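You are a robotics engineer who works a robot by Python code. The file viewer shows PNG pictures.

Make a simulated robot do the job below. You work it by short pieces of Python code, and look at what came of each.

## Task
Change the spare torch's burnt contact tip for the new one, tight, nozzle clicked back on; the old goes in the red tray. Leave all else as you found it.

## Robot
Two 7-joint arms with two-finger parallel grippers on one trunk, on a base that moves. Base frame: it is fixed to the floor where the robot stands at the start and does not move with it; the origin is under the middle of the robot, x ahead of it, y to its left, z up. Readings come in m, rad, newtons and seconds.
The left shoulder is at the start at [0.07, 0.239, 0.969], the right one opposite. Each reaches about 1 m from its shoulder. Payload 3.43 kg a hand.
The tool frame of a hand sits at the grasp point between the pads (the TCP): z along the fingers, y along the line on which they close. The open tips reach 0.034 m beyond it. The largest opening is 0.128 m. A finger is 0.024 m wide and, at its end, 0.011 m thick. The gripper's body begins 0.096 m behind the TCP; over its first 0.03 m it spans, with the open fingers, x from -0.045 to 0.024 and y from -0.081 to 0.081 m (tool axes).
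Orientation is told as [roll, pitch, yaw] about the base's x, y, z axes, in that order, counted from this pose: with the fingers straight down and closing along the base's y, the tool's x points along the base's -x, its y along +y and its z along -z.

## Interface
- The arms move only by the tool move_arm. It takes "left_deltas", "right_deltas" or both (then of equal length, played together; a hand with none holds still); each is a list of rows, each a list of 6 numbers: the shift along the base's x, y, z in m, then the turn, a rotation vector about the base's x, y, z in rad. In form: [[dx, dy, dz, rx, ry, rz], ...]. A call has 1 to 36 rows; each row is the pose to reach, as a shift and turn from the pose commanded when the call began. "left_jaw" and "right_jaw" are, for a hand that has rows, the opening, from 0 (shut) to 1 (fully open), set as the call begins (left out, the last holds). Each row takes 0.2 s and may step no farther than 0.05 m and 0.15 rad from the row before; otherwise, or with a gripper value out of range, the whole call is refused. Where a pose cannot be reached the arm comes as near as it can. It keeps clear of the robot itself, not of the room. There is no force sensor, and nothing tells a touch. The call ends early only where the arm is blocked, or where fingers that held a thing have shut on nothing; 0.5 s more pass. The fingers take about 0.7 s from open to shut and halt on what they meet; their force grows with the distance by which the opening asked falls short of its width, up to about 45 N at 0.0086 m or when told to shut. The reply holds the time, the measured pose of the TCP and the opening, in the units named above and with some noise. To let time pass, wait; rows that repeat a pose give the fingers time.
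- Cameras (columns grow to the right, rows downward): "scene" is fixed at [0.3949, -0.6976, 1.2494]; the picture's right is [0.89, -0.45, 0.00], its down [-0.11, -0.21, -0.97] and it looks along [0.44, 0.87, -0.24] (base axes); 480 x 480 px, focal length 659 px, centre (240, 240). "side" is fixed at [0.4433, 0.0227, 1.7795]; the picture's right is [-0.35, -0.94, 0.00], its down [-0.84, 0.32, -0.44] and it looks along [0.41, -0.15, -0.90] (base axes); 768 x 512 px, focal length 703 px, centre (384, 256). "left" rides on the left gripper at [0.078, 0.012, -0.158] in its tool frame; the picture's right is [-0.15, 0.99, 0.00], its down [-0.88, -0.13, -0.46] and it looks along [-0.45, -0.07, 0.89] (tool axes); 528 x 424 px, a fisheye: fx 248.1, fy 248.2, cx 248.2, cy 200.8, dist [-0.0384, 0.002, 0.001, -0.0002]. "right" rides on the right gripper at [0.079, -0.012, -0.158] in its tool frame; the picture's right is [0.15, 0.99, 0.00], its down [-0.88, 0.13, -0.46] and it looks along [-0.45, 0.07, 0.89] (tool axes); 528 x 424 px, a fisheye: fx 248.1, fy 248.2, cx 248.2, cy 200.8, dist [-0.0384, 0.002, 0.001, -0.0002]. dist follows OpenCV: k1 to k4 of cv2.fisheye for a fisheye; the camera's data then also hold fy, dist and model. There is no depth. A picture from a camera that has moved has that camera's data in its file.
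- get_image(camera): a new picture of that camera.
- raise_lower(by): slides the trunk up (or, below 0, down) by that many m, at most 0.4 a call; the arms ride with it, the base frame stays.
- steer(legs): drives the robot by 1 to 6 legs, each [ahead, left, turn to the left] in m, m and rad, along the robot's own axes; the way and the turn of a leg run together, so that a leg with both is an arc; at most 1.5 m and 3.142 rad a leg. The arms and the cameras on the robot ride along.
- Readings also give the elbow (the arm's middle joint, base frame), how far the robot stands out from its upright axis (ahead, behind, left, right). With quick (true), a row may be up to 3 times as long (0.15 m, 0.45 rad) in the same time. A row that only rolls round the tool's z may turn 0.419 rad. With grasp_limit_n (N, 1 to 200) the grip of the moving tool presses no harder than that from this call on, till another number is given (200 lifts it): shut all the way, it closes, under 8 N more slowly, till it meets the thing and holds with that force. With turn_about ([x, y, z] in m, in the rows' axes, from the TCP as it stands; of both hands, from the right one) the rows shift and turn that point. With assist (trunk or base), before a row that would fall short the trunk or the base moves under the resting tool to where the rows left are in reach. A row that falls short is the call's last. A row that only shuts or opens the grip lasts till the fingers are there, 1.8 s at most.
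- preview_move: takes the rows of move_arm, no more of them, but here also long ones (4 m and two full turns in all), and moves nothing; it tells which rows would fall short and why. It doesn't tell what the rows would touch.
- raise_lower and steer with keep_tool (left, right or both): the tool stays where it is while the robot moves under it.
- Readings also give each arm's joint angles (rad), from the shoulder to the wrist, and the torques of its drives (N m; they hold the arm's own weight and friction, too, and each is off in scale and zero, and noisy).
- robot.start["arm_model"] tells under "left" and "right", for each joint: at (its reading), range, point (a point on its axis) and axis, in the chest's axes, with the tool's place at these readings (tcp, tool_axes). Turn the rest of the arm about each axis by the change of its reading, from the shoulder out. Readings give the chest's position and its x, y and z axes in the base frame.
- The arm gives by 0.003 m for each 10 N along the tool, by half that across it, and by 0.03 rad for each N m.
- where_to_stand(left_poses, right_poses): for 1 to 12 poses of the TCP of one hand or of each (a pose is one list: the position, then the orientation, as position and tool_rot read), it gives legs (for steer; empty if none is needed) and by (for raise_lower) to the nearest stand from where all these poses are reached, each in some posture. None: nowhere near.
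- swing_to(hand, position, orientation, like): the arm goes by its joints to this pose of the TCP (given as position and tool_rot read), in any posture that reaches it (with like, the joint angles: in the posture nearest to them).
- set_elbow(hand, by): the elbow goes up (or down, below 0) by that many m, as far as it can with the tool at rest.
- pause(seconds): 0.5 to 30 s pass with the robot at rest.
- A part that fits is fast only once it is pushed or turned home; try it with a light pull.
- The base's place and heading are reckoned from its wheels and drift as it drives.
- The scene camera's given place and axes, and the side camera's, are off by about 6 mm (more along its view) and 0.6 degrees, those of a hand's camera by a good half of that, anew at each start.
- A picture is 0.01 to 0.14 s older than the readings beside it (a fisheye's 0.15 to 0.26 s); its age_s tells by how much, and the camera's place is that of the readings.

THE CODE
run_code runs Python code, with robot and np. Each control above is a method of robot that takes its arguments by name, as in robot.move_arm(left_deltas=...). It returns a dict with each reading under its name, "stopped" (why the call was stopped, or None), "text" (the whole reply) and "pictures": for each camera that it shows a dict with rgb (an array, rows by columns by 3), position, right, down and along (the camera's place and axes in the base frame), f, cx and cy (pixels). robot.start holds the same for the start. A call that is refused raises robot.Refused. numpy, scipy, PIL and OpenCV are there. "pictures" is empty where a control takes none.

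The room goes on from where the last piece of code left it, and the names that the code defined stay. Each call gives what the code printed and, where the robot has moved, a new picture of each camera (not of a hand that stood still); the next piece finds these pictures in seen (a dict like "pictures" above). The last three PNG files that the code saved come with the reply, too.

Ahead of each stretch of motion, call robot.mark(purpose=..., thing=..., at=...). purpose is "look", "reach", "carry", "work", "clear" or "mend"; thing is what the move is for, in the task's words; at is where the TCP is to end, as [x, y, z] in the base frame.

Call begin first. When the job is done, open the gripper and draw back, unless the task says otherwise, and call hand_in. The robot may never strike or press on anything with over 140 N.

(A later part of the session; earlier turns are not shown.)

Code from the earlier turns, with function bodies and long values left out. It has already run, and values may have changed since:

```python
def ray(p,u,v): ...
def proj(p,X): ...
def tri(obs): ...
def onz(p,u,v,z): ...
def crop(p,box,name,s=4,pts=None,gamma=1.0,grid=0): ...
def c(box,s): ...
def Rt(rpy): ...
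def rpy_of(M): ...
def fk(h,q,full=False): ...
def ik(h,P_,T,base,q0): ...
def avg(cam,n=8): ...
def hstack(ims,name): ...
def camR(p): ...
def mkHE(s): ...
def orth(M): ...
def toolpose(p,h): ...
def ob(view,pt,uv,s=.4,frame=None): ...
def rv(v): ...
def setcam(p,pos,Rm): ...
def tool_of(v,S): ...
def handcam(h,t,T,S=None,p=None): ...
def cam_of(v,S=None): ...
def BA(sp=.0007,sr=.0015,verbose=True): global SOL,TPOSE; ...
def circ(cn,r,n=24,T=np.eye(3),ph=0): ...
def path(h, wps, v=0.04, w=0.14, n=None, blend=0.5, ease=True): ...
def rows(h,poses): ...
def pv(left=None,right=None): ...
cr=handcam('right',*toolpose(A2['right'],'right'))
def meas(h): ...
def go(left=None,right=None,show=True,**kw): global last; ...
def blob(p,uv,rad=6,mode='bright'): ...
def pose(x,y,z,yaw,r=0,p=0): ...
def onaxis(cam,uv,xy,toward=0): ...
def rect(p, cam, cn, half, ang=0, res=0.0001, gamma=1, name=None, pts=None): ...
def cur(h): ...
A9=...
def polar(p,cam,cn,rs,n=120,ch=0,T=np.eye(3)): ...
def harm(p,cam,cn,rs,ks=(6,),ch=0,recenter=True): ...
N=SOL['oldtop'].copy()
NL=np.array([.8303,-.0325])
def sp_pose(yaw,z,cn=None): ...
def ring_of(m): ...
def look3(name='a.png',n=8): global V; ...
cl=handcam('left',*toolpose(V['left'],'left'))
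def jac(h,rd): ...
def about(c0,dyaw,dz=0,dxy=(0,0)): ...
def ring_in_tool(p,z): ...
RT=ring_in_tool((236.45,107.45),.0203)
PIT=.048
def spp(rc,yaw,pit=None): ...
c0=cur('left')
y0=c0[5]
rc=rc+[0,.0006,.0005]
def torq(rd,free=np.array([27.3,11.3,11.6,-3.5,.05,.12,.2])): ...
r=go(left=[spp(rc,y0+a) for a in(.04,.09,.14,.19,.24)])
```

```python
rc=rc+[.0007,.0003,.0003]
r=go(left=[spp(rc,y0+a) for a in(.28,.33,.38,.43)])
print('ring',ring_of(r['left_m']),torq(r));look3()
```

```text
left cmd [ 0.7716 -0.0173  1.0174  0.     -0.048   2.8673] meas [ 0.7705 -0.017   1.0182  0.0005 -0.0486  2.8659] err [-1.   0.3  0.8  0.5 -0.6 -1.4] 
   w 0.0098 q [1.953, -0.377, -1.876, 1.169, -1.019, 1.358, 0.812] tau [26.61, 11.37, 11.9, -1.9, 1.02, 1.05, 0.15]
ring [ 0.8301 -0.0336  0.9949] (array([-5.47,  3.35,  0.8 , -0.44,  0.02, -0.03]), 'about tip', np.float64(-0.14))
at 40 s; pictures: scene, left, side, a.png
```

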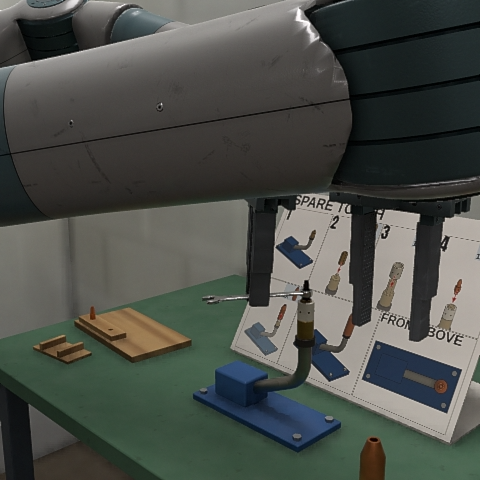

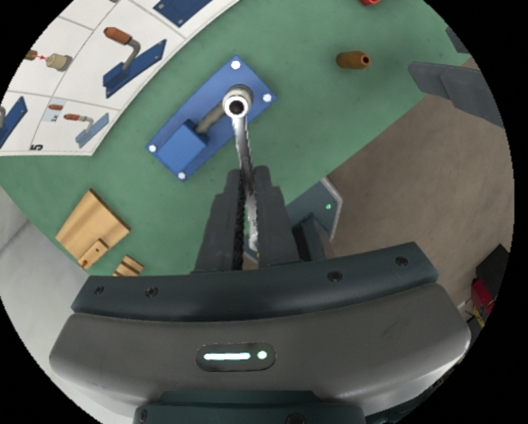

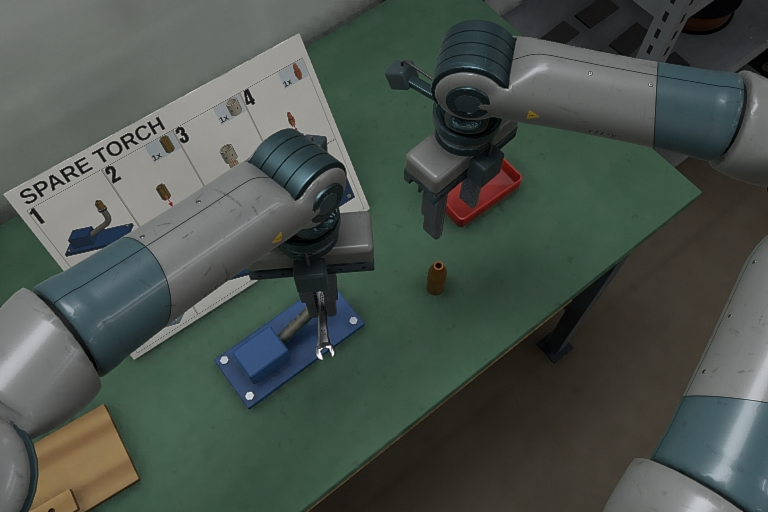

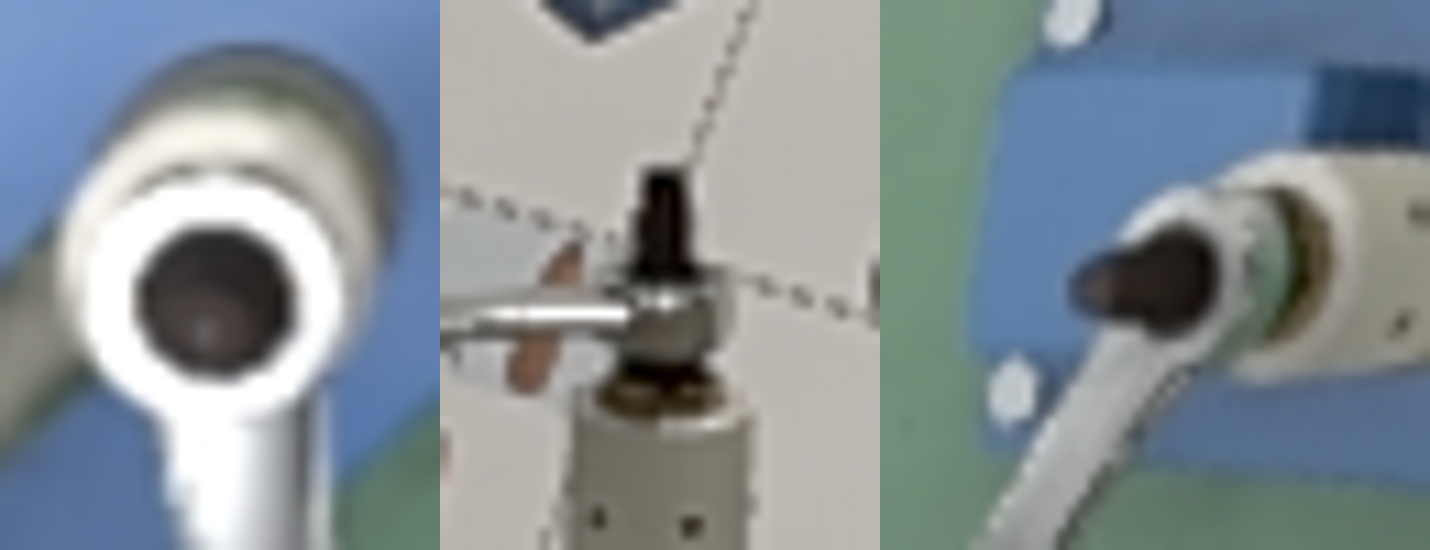

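```python
B={k:avg(k,30) for k in['scene','right','left']}
hstack([crop(A9['scene'],(294,278,319,313),None,24,gamma=.55),crop(B['scene'],(294,278,319,313),None,24,gamma=.55)],'a.png')
hstack([crop(A9['right'],(85,60,125,92),None,17,gamma=.6),crop(B['right'],(85,60,125,92),None,17,gamma=.6)],'b.png')
pv(left=[spp(rc,y0+a) for a in(.5,.6,.7,.8,.9)])
```

```text
every row is in reach
at 40 s; pictures: scene, side, a.png, b.png
```

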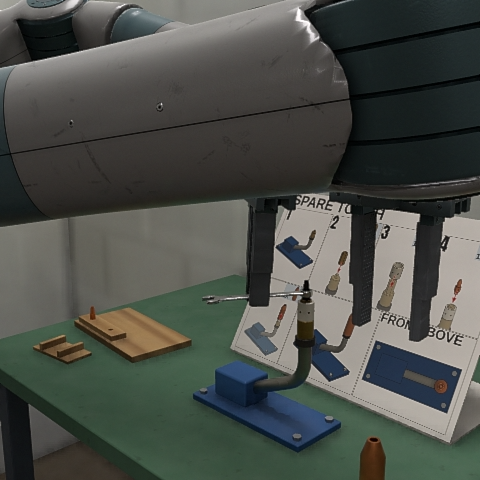

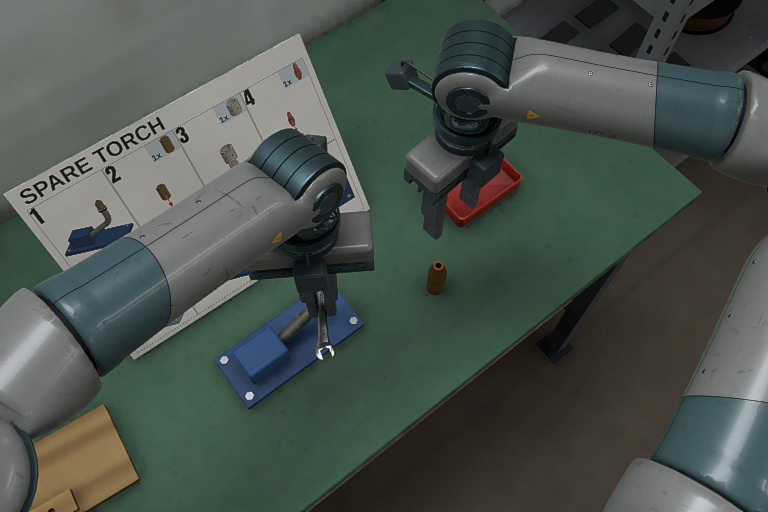

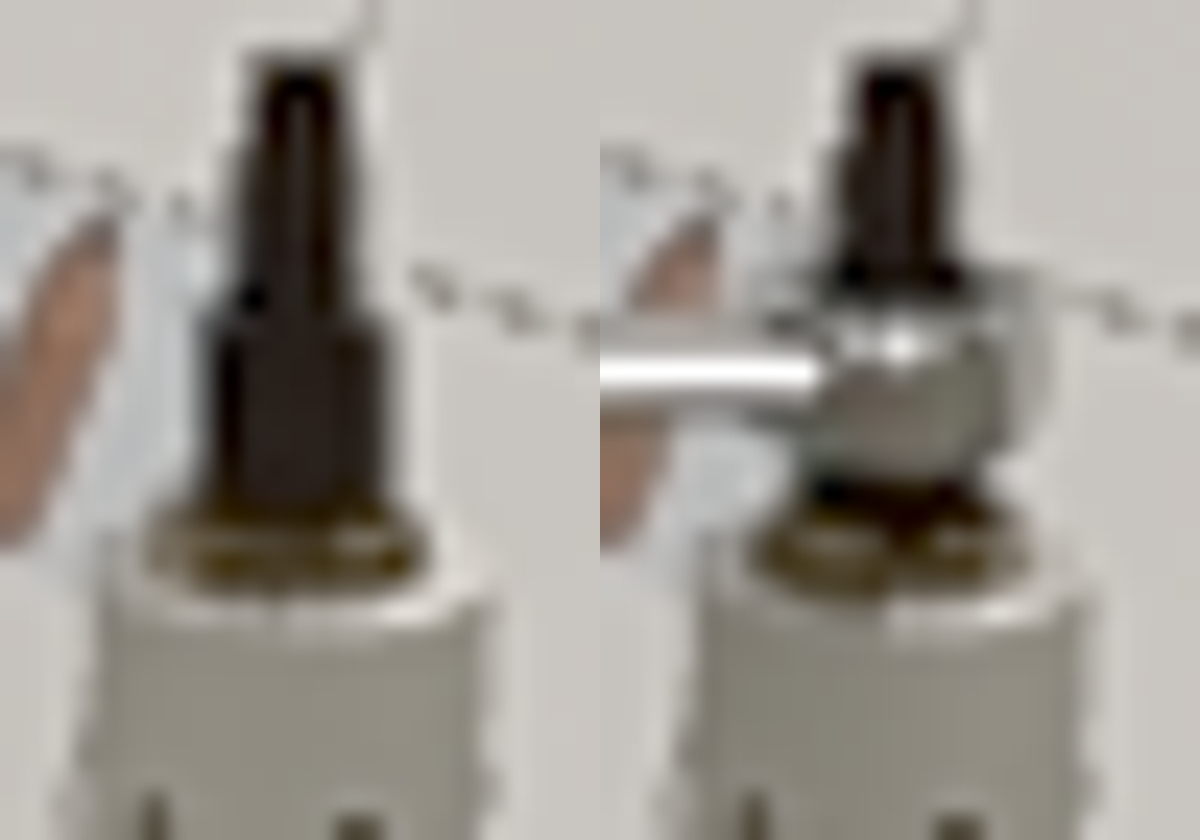

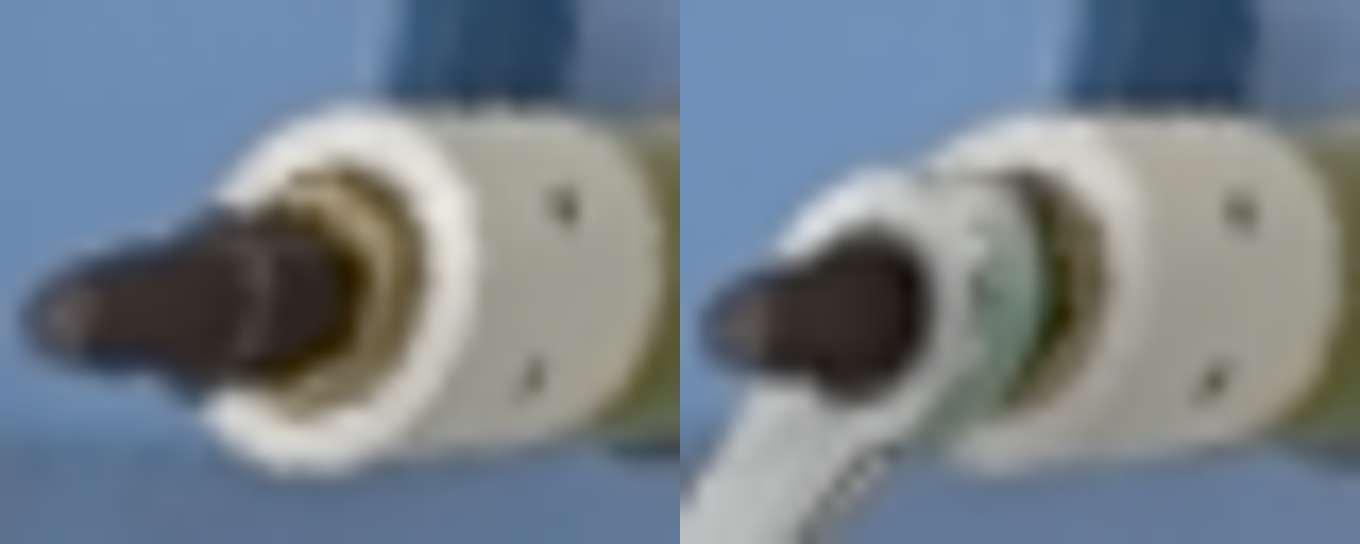

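```python
yw=y0+.43;rc1=rc+[.001,-.0005,0];u_=np.array([np.cos(yw-.35),np.sin(yw-.35),0])
robot.mark(purpose='clear',thing='burnt contact tip',at=spp(rc1+[0,0,.03]+.025*u_,yw)[:3].tolist())
r=go(left=[spp(rc1+[0,0,z]+b*u_,yw-.03) for z,b in((.002,0),(.007,0),(.014,0),(.023,0),(.029,.006),(.03,.018),(.03,.025))])
def tophex(name='a.png',n=20):
    global B,cl
    B={'left':avg('left',n)};cl=handcam('left',*toolpose(B['left'],'left'))
    o=harm(B['left'],cl,[*N[:2],.994],np.linspace(.0035,.0060,14),(5,6,7));print('hex',o)
    hstack([rect(A9['left'],cam_of('L9'),np.array([*N[:2],.985]),(.012,.012),0,.00004),rect(B['left'],cl,np.array([*N[:2],.985]),(.012,.012),0,.00004)],name)
    return o
tophex();print(blob(B['left'],(236.5,107.5),10,'dark'))
```

```text
left cmd [ 0.7528 -0.0014  1.0474  0.     -0.048   2.8373] meas [ 0.7504  0.0003  1.0485 -0.     -0.0491  2.8422] err [-2.4  1.7  1.2 -0.  -1.1  4.9] 
   w 0.0098 q [2.005, -0.312, -1.84, 1.276, -1.007, 1.367, 0.829] tau [26.06, 13.49, 11.29, -3.53, 0.15, 0.31, 0.27]
hex (array([ 0.8278, -0.0325,  0.994 ]), np.float64(0.004860617085086542), {5: (np.float64(0.063), np.float64(55.9)), 6: (np.float64(0.186), np.float64(40.4)), 7: (np.float64(0.031), np.float64(31.6))})
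(np.float64(236.62440774112235), np.float64(107.56512833368474))
at 41 s; pictures: scene, left, side, a.png
```

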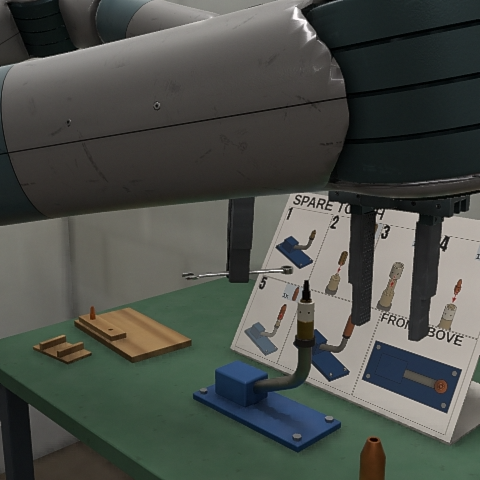

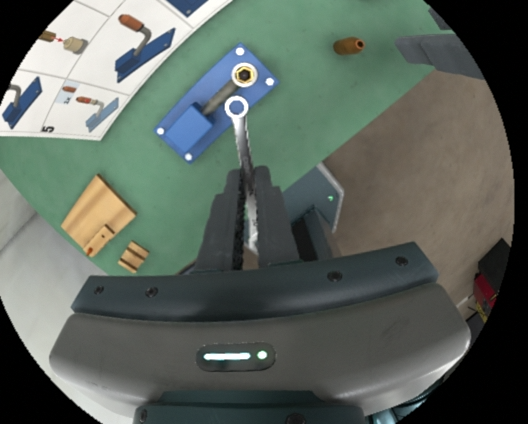

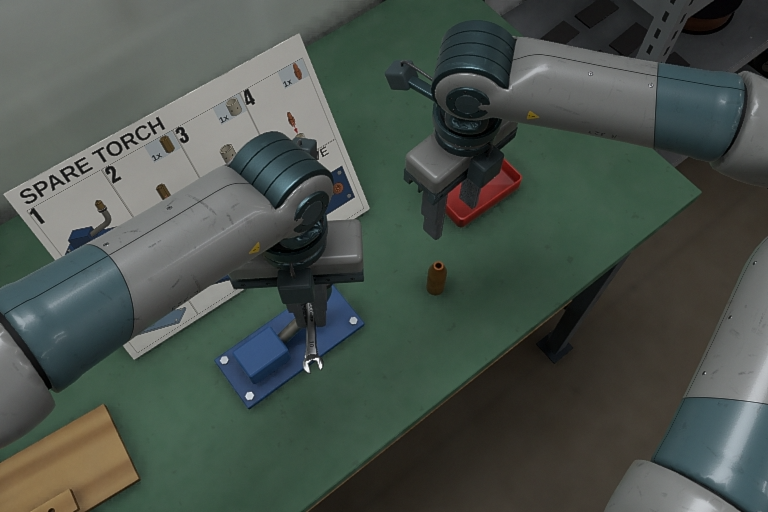

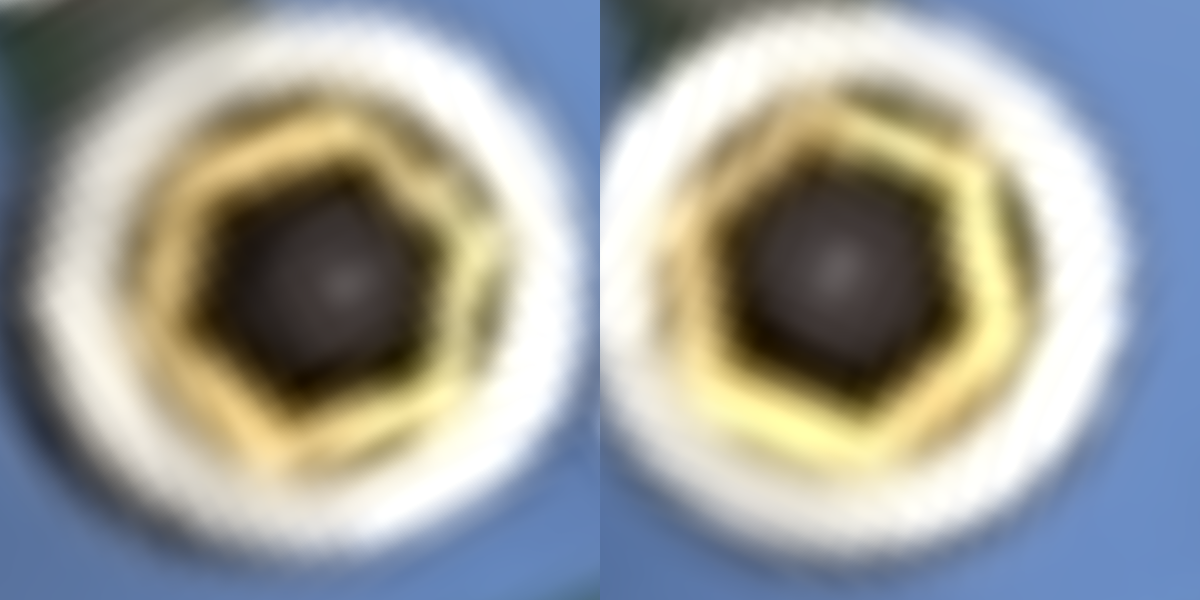

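```python
B_after1=B
PARK=spp([.71,.16,1.03],2.6)
robot.mark(purpose='reach',thing='gas diffuser',at=[N[0],N[1],1.0])
pr=path('right',[(.822,-.17,1.075,-2.65),(N[0],N[1],1.085,-2.2),(N[0],N[1],1.0,-2.2)],v=.03)
pl=path('left',[(*PARK[:3],PARK[5],PARK[3],PARK[4])],v=.04)
pl=np.vstack([pl]+[pl[-1]]*(len(pr)-len(pl)))
for a,b in zip(pl,pr):print(np.linalg.norm((a-b)[:2]).round(3),b[:3])
```

```text
0.224 [ 0.8206 -0.1948  1.0502]
0.241 [ 0.8219 -0.1726  1.0688]
0.255 [ 0.8235 -0.1451  1.0768]
0.268 [ 0.8253 -0.1162  1.0789]
0.282 [ 0.827  -0.0873  1.081 ]
0.289 [ 0.8288 -0.0585  1.0808]
0.287 [ 0.8301 -0.037   1.0633]
0.284 [ 0.8303 -0.0333  1.0348]
0.284 [ 0.8303 -0.0333  1.0116]
0.284 [ 0.8303 -0.0333  1.    ]
at 41 s; pictures: none, as the robot has not moved
```

```python
r=go(left=pl,right=pr,right_jaw=.36)
def rview(M,box=(200,120,300,220),name='a.png',n=10,s=10,gamma=.75):
    global VR,cr
    VR=avg('right',n);cr=handcam('right',*toolpose(VR,'right'))
    return crop(VR,box,name,s,None if M is None else proj(cr,M),gamma)
m=r['right_m']
rview(np.vstack([circ([*N[:2],.9826],.0105),[[*N[:2],1.009]],[m[:3]+Rt(m[3:])@[0,0,m[2]-1.009]]]))
crop(avg('scene',8),(270,260,345,360),'b.png',9,gamma=.7)
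```

```text
left cmd [ 0.6569  0.1917  1.0533  0.     -0.048   2.6   ] meas [ 0.6538  0.1922  1.0562 -0.0007 -0.0504  2.6038] err [-3.1  0.5  2.9 -0.7 -2.4  3.8] 
   w 0.0098 q [2.089, 0.176, -1.868, 1.932, -1.107, 1.269, 0.726] tau [26.04, 7.47, 11.83, -3.66, 0.09, 0.13, 0.19]
right cmd [ 0.8303 -0.0333  1.      0.      0.     -2.2   ] meas [ 0.8298 -0.0348  0.9998  0.0009  0.003  -2.1986] err [-0.4 -1.5 -0.2  0.9  3.   1.4] 
   w 0.0465 q [1.988, 0.911, -2.0, 1.96, -1.375, 1.389, 0.363] tau [21.84, -4.91, 8.78, -2.96, -0.07, -0.24, -0.23]
at 44 s; pictures: scene, right, left, side, a.png, b.png
```

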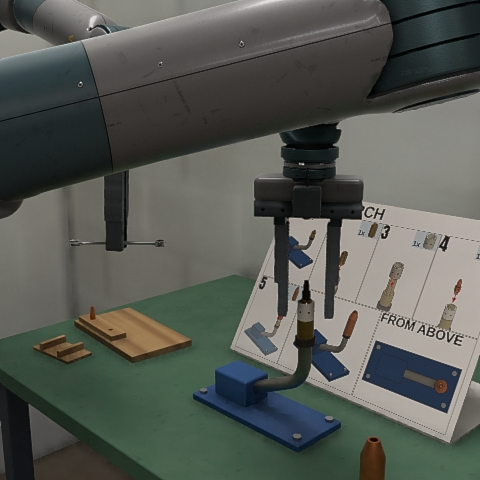

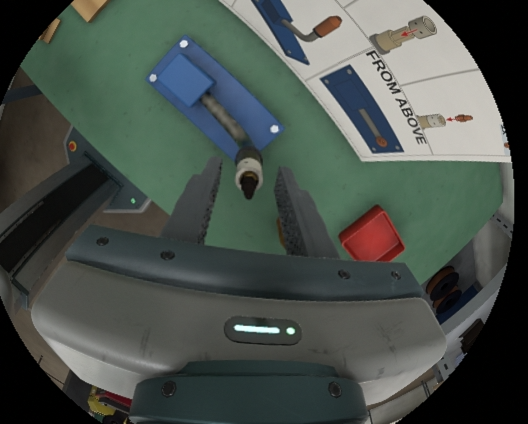

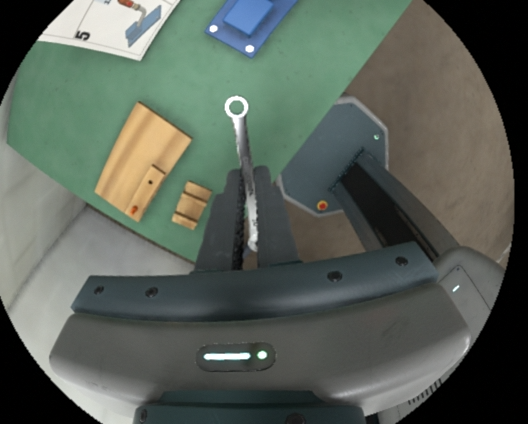

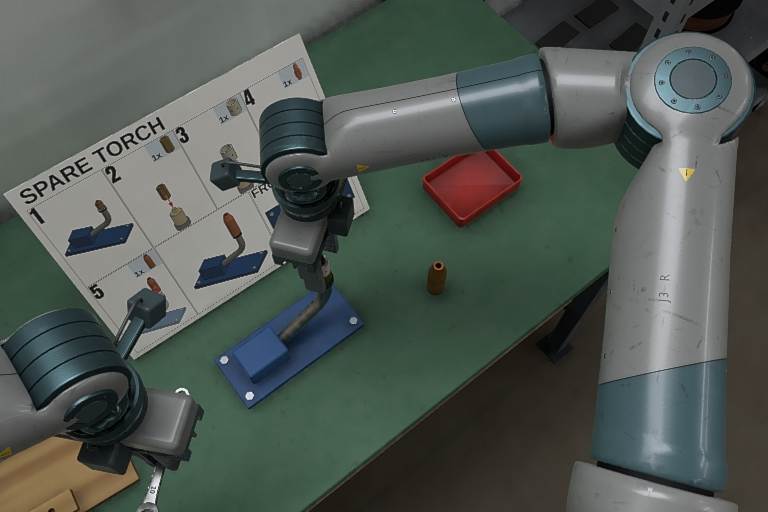

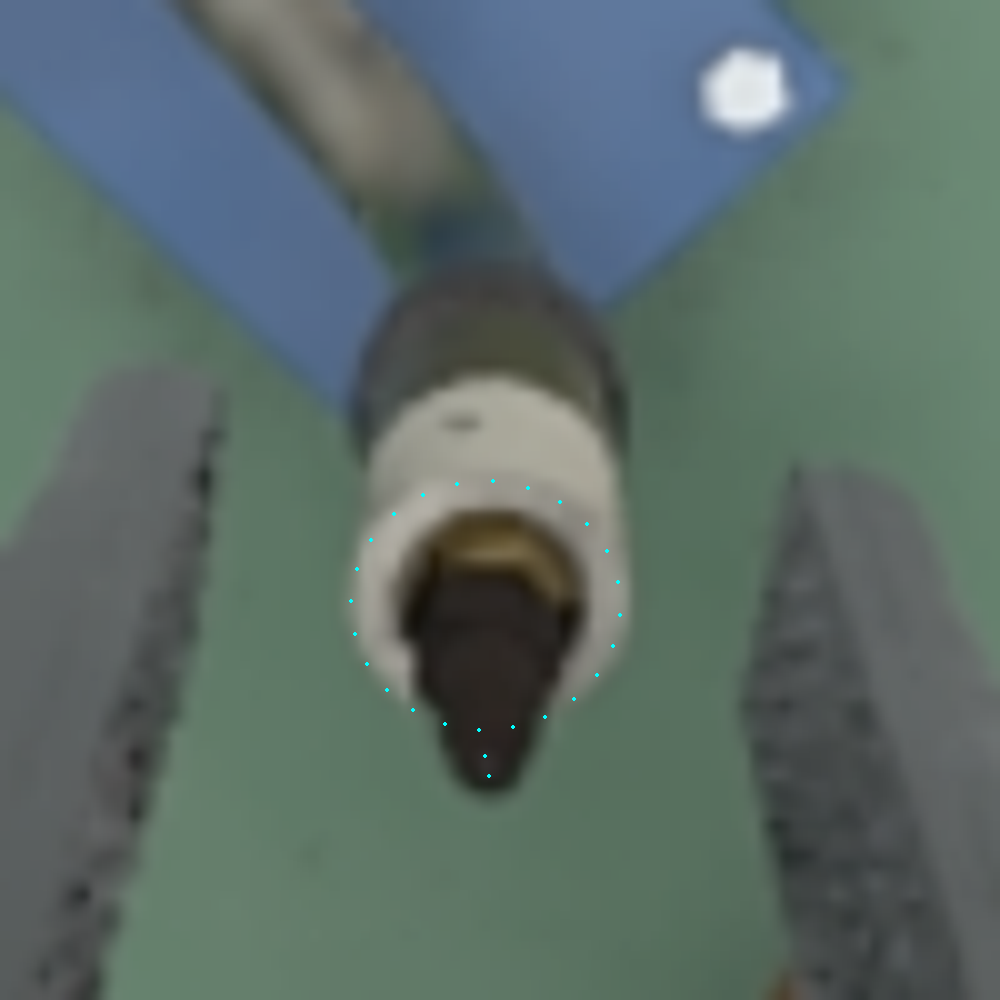

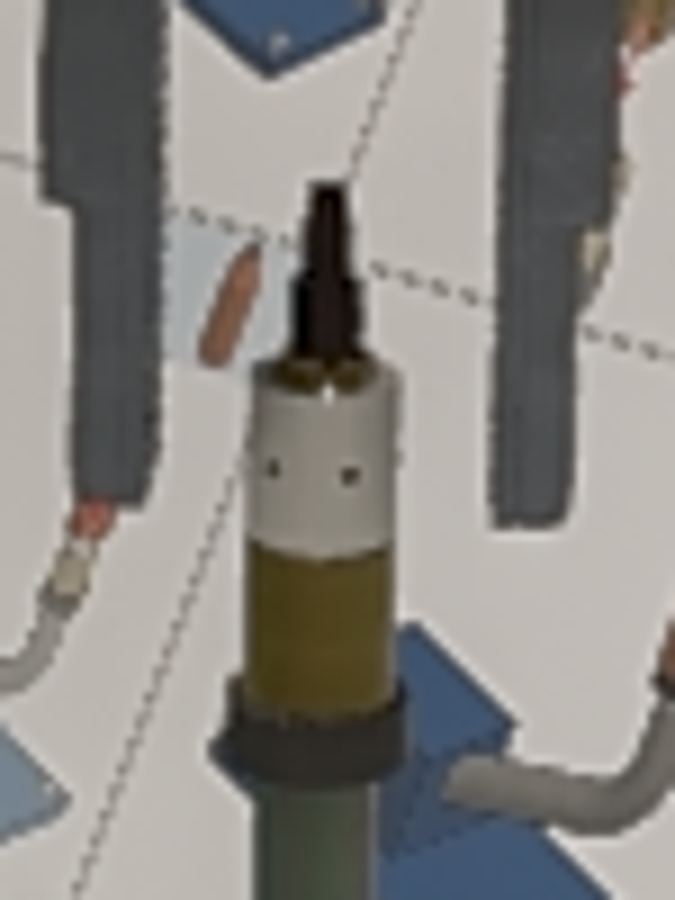

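```python
R10=VR
print('seat top',onaxis(cam_of('scene'),c((270,260),9)(320,560),N,.0105))
r=go(right=[cur('right')],right_jaw=0,grasp_limit_n=20)
G_dif=r['right_m'].copy();R11=avg('right',10)
robot.mark(purpose='carry',thing='gas diffuser',at=[.875,-.19,.843])
c0=cur('right')
r=go(right=[c0+[0,.0008,z,0,-.002,0] for z in(.004,.011,.021,.035,.052,.066)])
rview(None);S_=avg('scene',10);crop(S_,(270,240,345,360),'b.png',9,gamma=.7)
```

```text
seat top [ 0.8246 -0.0421  0.9575]
right cmd [ 0.8303 -0.0333  1.      0.      0.     -2.2   ] meas [ 0.831  -0.0345  0.999  -0.0054  0.002  -2.2015] err [ 0.7 -1.2 -1.  -5.4  2.  -1.5] 
   w 0.0206 q [1.984, 0.911, -1.998, 1.955, -1.37, 1.391, 0.358] tau [21.96, -4.52, 8.79, -3.47, -0.33, -0.05, -0.24]
right cmd [ 0.8303 -0.0325  1.066   0.     -0.002  -2.2   ] meas [ 0.8314 -0.0315  1.0649 -0.0035 -0.0017 -2.1994] err [ 1.1  1.  -1.1 -3.5  0.3  0.6] 
   w 0.0206 q [2.08, 0.894, -1.953, 1.915, -1.269, 1.494, 0.333] tau [21.82, -6.43, 8.52, -3.88, 0.11, -0.04, -0.22]
at 48 s; pictures: scene, right, side, a.png, b.png
```

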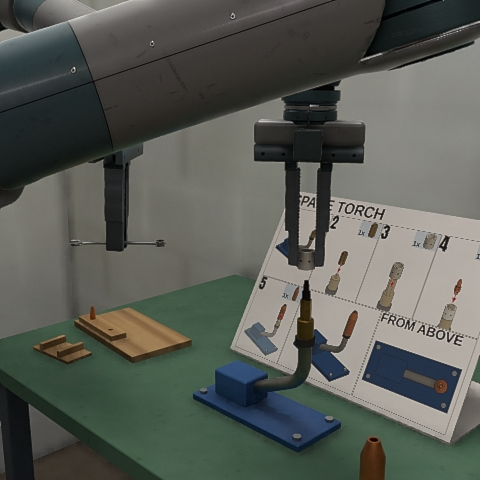

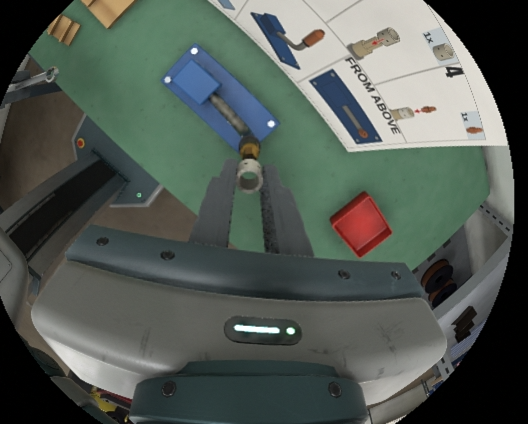

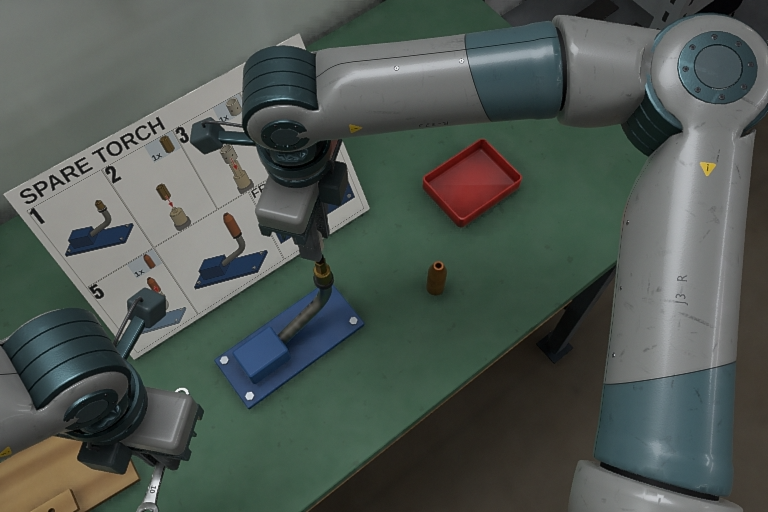

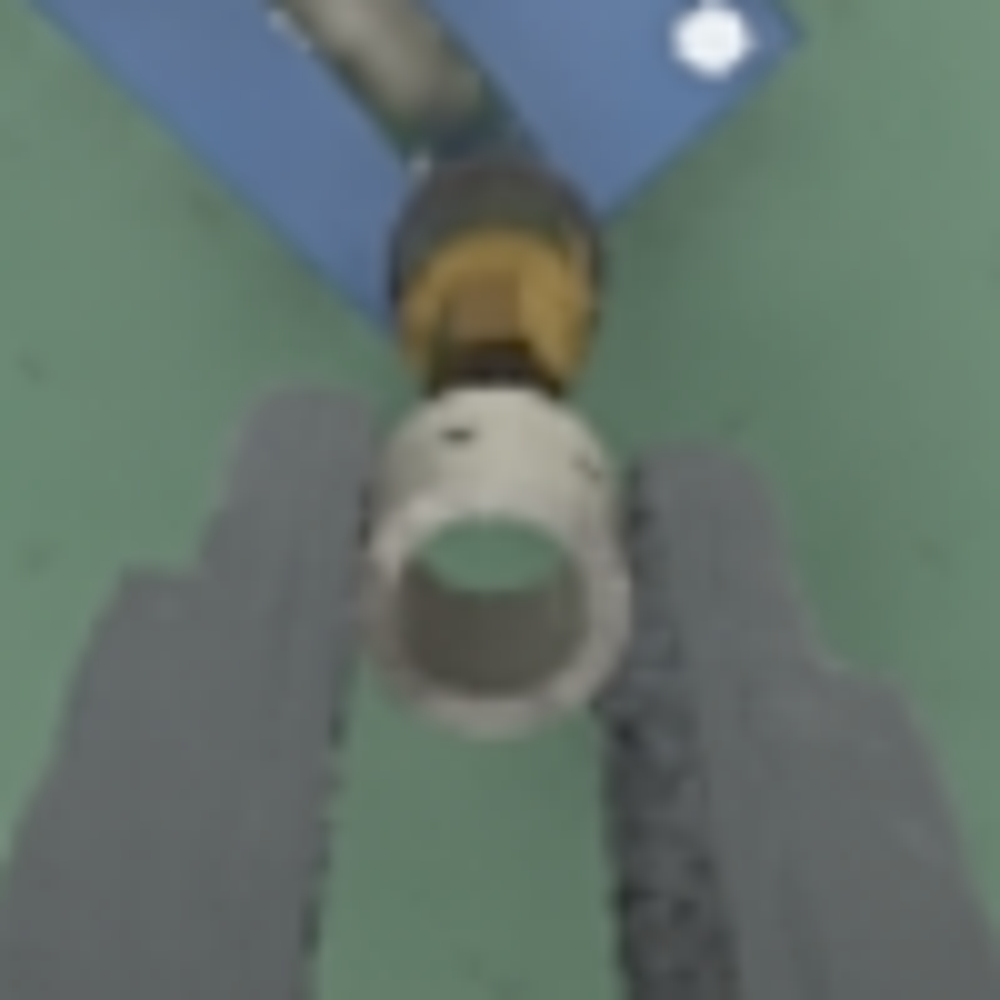

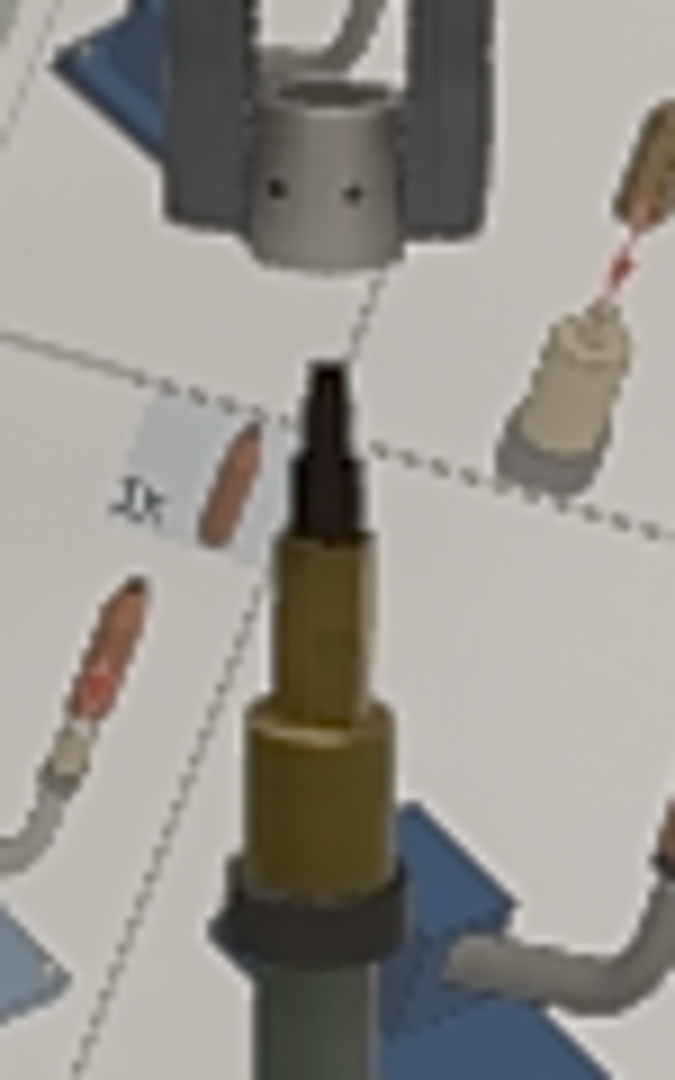

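```python
print('dif foot',onaxis(cam_of('scene'),c((270,240),9)(326,272),r['right_m'],.0105), r['right_m'][2])
DS=np.array([.875,-.20])
pr=path('right',[(DS[0],DS[1],1.06,-2.0,0,0),(DS[0],DS[1],.852,-1.9)],v=.04,blend=.55)
pr=np.vstack([pr,[pose(*DS,z,-1.9) for z in(.846,.843,.8415)]])
r=go(right=pr)
DSET=r['right_m'].copy();DSET_c=cur('right')
YH=np.radians(78.5-180);PH=np.pi/2-.05
def side_pose(back,z=.9718,yaw=None):
    yaw=YH if yaw is None else yaw;T=Rt([0,PH,yaw]);return np.r_[np.array([*N[:2],z])-T@[0,0,.020+back],0,PH,yaw]
def W(p): return (*p[:3],p[5],p[3],p[4])
pr=path('right',[(DS[0],DS[1],.93,-1.9,0,.1),(.84,-.16,.985,-1.8,0,.9),W(side_pose(.05))],v=.04)
print(pr.round(3));pv(right=pr)
```

```text
dif foot [ 0.8251 -0.0399  1.025 ] 1.064896416858622
right cmd [ 0.875  -0.2     0.8415  0.      0.     -1.9   ] meas [ 0.876  -0.1992  0.8413 -0.0025 -0.0003 -1.9   ] err [ 1.   0.8 -0.2 -2.5 -0.3  0. ] 
   w 0.0206 q [1.749, 1.162, -2.114, 1.778, -1.58, 1.185, -0.314] tau [19.08, -3.92, 8.58, -0.95, -0.01, -0.1, -0.21]
[[ 0.875 -0.2    0.86   0.     0.021 -1.9  ]
 [ 0.875 -0.2    0.898  0.     0.066 -1.9  ]
 [ 0.871 -0.195  0.927  0.     0.188 -1.888]
 [ 0.865 -0.189  0.943  0.     0.318 -1.872]
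 [ 0.86  -0.183  0.954  0.     0.449 -1.856]
 [ 0.854 -0.176  0.963  0.     0.579 -1.84 ]
 [ 0.848 -0.169  0.971  0.     0.709 -1.825]
 [ 0.843 -0.161  0.976  0.     0.84  -1.812]
 [ 0.838 -0.151  0.98   0.     0.97  -1.801]
 [ 0.832 -0.141  0.981  0.     1.101 -1.792]
 [ 0.827 -0.129  0.98   0.     1.232 -1.785]
 [ 0.822 -0.117  0.978  0.     1.363 -1.779]
 [ 0.818 -0.107  0.976  0.     1.468 -1.774]
 [ 0.816 -0.102  0.975  0.     1.521 -1.772]]
every row is in reach
at 51 s; pictures: scene, right, side
```

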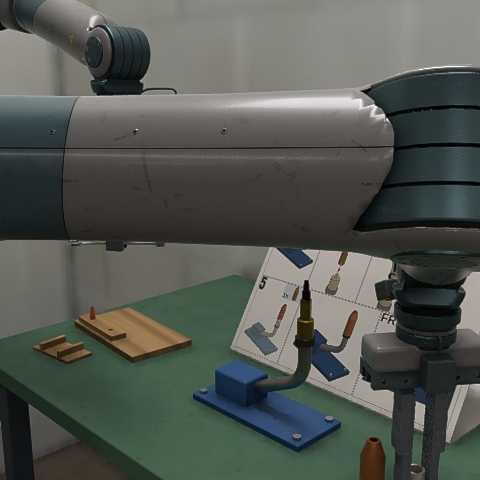

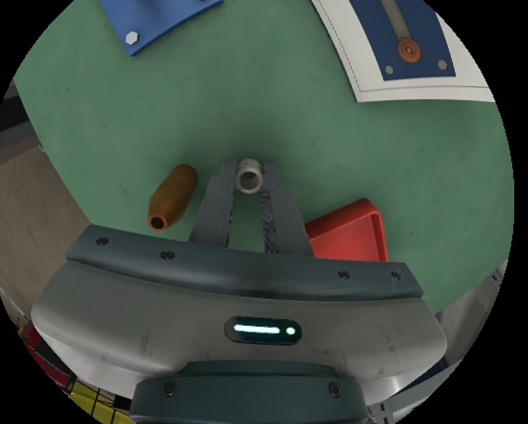

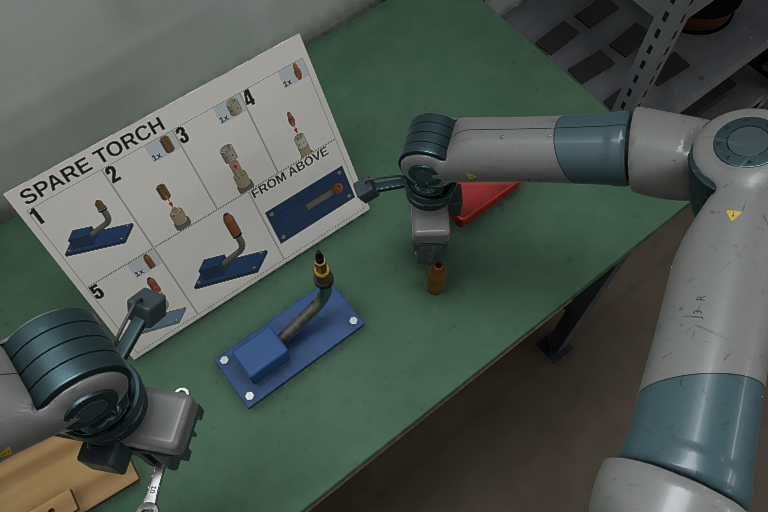

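```python
base=np.r_[last['chest position'],.3286];q=np.array(last['right_joint angles'])
for p in pr: q,e,el=ik('right',p[:3],Rt(p[3:]),base,q)
print(q,e,el)
if el[2]>.98:
    robot.mark(purpose='clear',thing='gas diffuser',at=[*DS,.90])
    r=go(right=[cur('right')],right_jaw=.28,grasp_limit_n=200)
    robot.mark(purpose='reach',thing='tip holder',at=side_pose(0)[:3].tolist())
    pr=path('right',[(DS[0],DS[1],.93,-1.9,0,.05),(.84,-.16,.985,-1.8,0,.9),W(side_pose(.06)),W(side_pose(0))],v=.035)
    yw=np.radians(159.5);rc=np.array([.831,-.0343,1.0185])
    pl=path('left',[W(spp(rc+[-.02,.025,.008],yw)),W(spp(rc,yw))],n=len(pr))
    r=go(left=pl,right=pr)
    def look3(name='a.png',n=8):
        global V
        V={k:avg(k,n) for k in['left','right','scene']}
        cr=handcam('right',*toolpose(V['right'],'right'));u,v=proj(cr,[*N[:2],.99]).round().astype(int)
        hstack([crop(V['left'],(217,80,257,130),None,11,gamma=.9),crop(V['scene'],(286,265,326,315),None,11,gamma=.7),crop(V['right'],(u-40,v-45,u+40,v+45),None,6.1,gamma=.7)],name)
    look3()
```

```text
[ 1.5043  1.4805 -2.1013  1.8892  0.4276  0.7377 -2.3925] 1.5064398249864805e-05 [ 0.55   -0.5129  1.1709]
right cmd [ 0.875  -0.2     0.8415  0.      0.     -1.9   ] meas [ 0.8759 -0.1989  0.8415 -0.0036  0.     -1.8998] err [ 0.9  1.1 -0.  -3.6  0.   0.2] 
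   w 0.0357 q [1.749, 1.162, -2.114, 1.778, -1.58, 1.187, -0.314] tau [18.79, -2.85, 8.25, -1.03, -0.06, -0.19, -0.17]
left cmd [ 0.773  -0.0129  1.0418  0.     -0.048   2.7838] meas [ 0.7716 -0.0126  1.0432 -0.0001 -0.0481  2.7796] err [-1.4  0.3  1.4 -0.1 -0.1 -4.2] 
   w 0.0098 q [1.963, -0.365, -1.834, 1.155, -1.031, 1.407, 0.721] tau [25.91, 12.46, 11.36, -4.34, 0.06, 0.21, 0.18]
right cmd [ 0.8263 -0.0529  0.9728  0.      1.5208 -1.7715] meas [ 0.8271 -0.0521  0.9743 -0.0163  1.5201 -1.7906] err [  0.8   0.8   1.5 -16.3  -0.7 -19.1] 
   w 0.0357 q [1.431, 1.405, -2.0, 1.936, 0.51, 0.62, -2.461] tau [12.61, 2.28, 8.44, 1.24, 0.56, 0.7, -0.26]
at 55 s; pictures: scene, right, left, side, a.png
```

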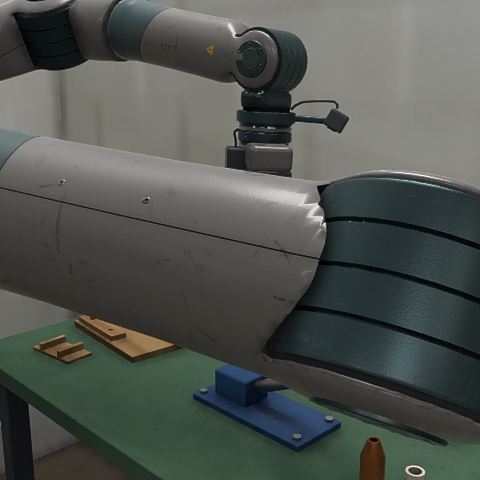

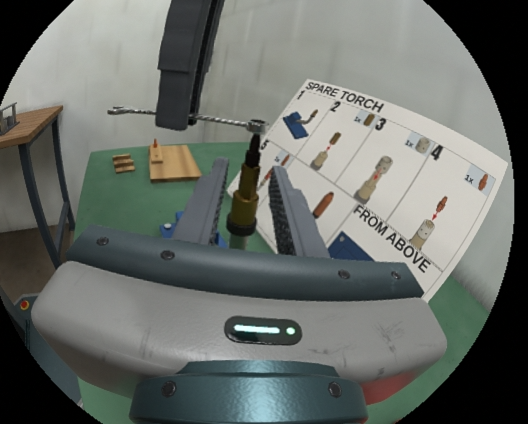

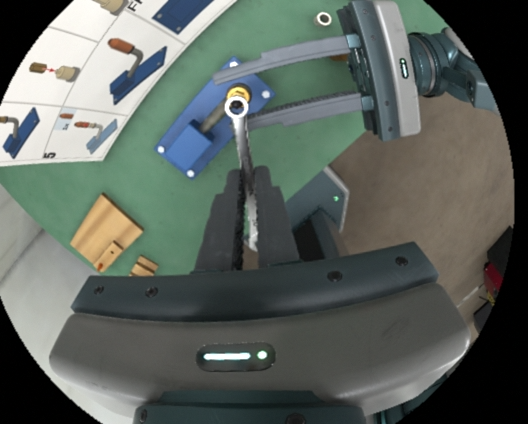

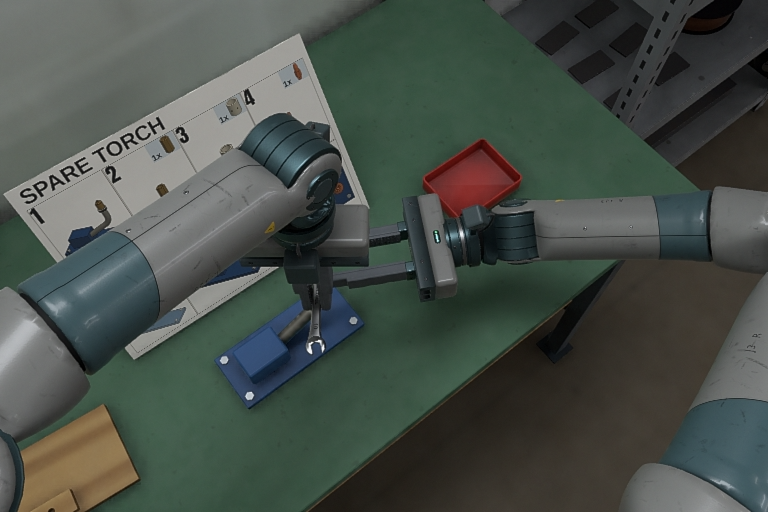

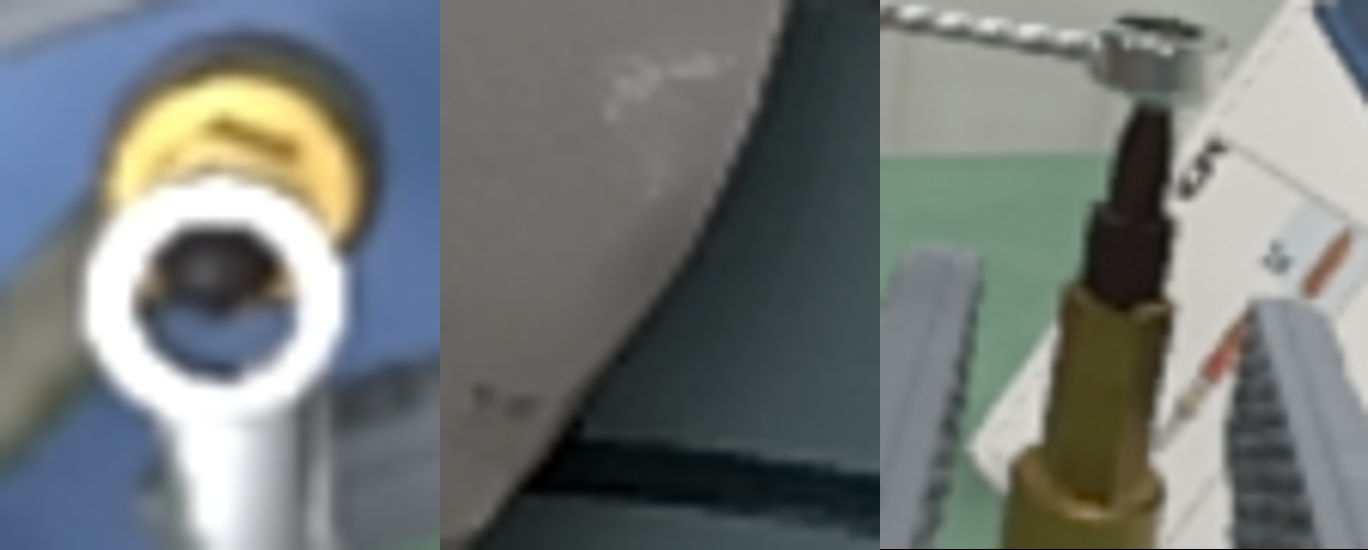

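```python
def ring_off(x,y,ztip=1.009):
    t,T=toolpose(V['left'],'left');cl=handcam('left',t,T);tp=onz(cl,217+x/11,80+y/11,ztip);rg=t+T@RT;print('ring',rg,'tip-ring mm',((tp-rg)[:2]*1000).round(2));return (tp-rg)[:2]
d=ring_off(209,270)
t,T=toolpose(V['right'],'right');cr=handcam('right',t,T);u,v=proj(cr,[*N[:2],.99]).round().astype(int);f_=c((u-40,v-45),6.1)
print('ring top (right cam)',onaxis(cr,f_(1160-880,28),N),'holder top',onaxis(cr,f_(1121-880,297),N),'in tool',T.T@(onaxis(cr,f_(1121-880,297),N)-t))
rc=rc+[d[0]*.8,d[1]*.8,0]
robot.mark(purpose='reach',thing='burnt contact tip',at=spp([*rc[:2],.994],yw)[:3].tolist())
r=go(left=[spp([*rc[:2],z],yw) for z in(1.015,1.009,1.004)])
look3()
```

```text
ring [ 0.8295 -0.0342  1.0199] tip-ring mm [0.99 0.34]
ring top (right cam) [ 0.8298 -0.0332  1.0219] holder top [ 0.8307 -0.0334  0.987 ] in tool [ 0.0137 -0.0002  0.0184]
left cmd [ 0.7738 -0.0126  1.0273  0.     -0.048   2.7838] meas [ 0.7703 -0.0134  1.029   0.0018 -0.0473  2.7805] err [-3.5 -0.8  1.7  1.8  0.7 -3.3] 
   w 0.0098 q [1.946, -0.365, -1.848, 1.168, -1.045, 1.386, 0.73] tau [25.91, 12.82, 10.71, -3.5, 0.05, 0.11, 0.26]
at 56 s; pictures: scene, left, side, a.png
```

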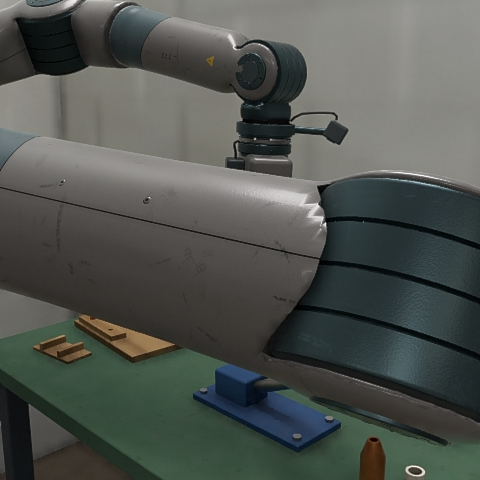

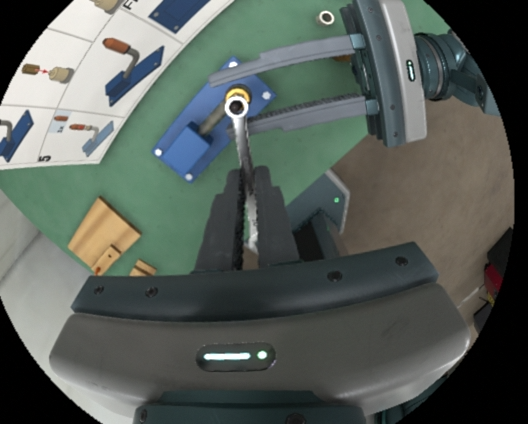

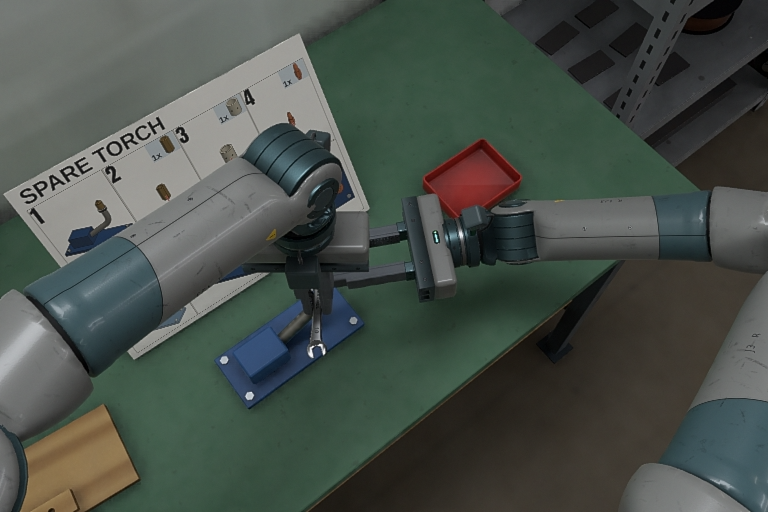

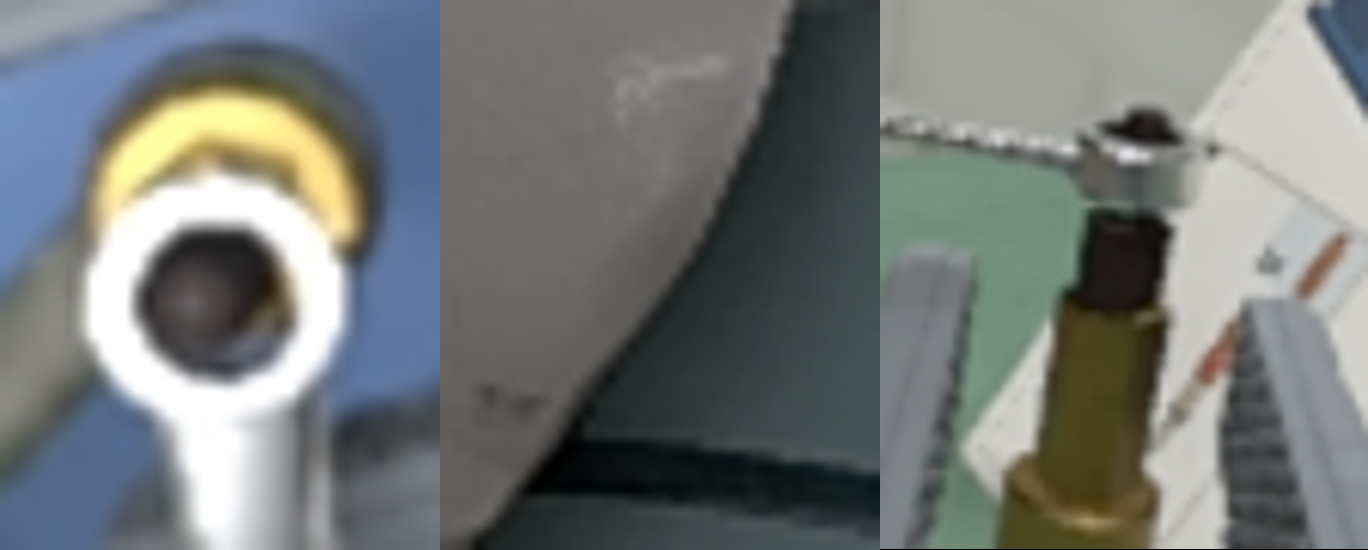

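```python
d=ring_off(192,300)
rc=rc+[d[0]*1.15,d[1]*1.15,0];print(rc)
r=go(left=[spp([*rc[:2],z],yw) for z in(1.003,1.0015)])
look3()
```

```text
ring [ 0.8282 -0.035   1.0057] tip-ring mm [1.14 0.78]
[ 0.8331 -0.0331  1.0185]
left cmd [ 0.7751 -0.0117  1.0248  0.     -0.048   2.7838] meas [ 0.7731 -0.0129  1.0263  0.0002 -0.0463  2.7809] err [-2.  -1.2  1.5  0.2  1.7 -2.9] 
   w 0.0098 q [1.941, -0.365, -1.852, 1.164, -1.047, 1.384, 0.726] tau [26.2, 11.98, 10.72, -4.25, 0.04, 0.1, 0.28]
at 57 s; pictures: scene, side, a.png
```

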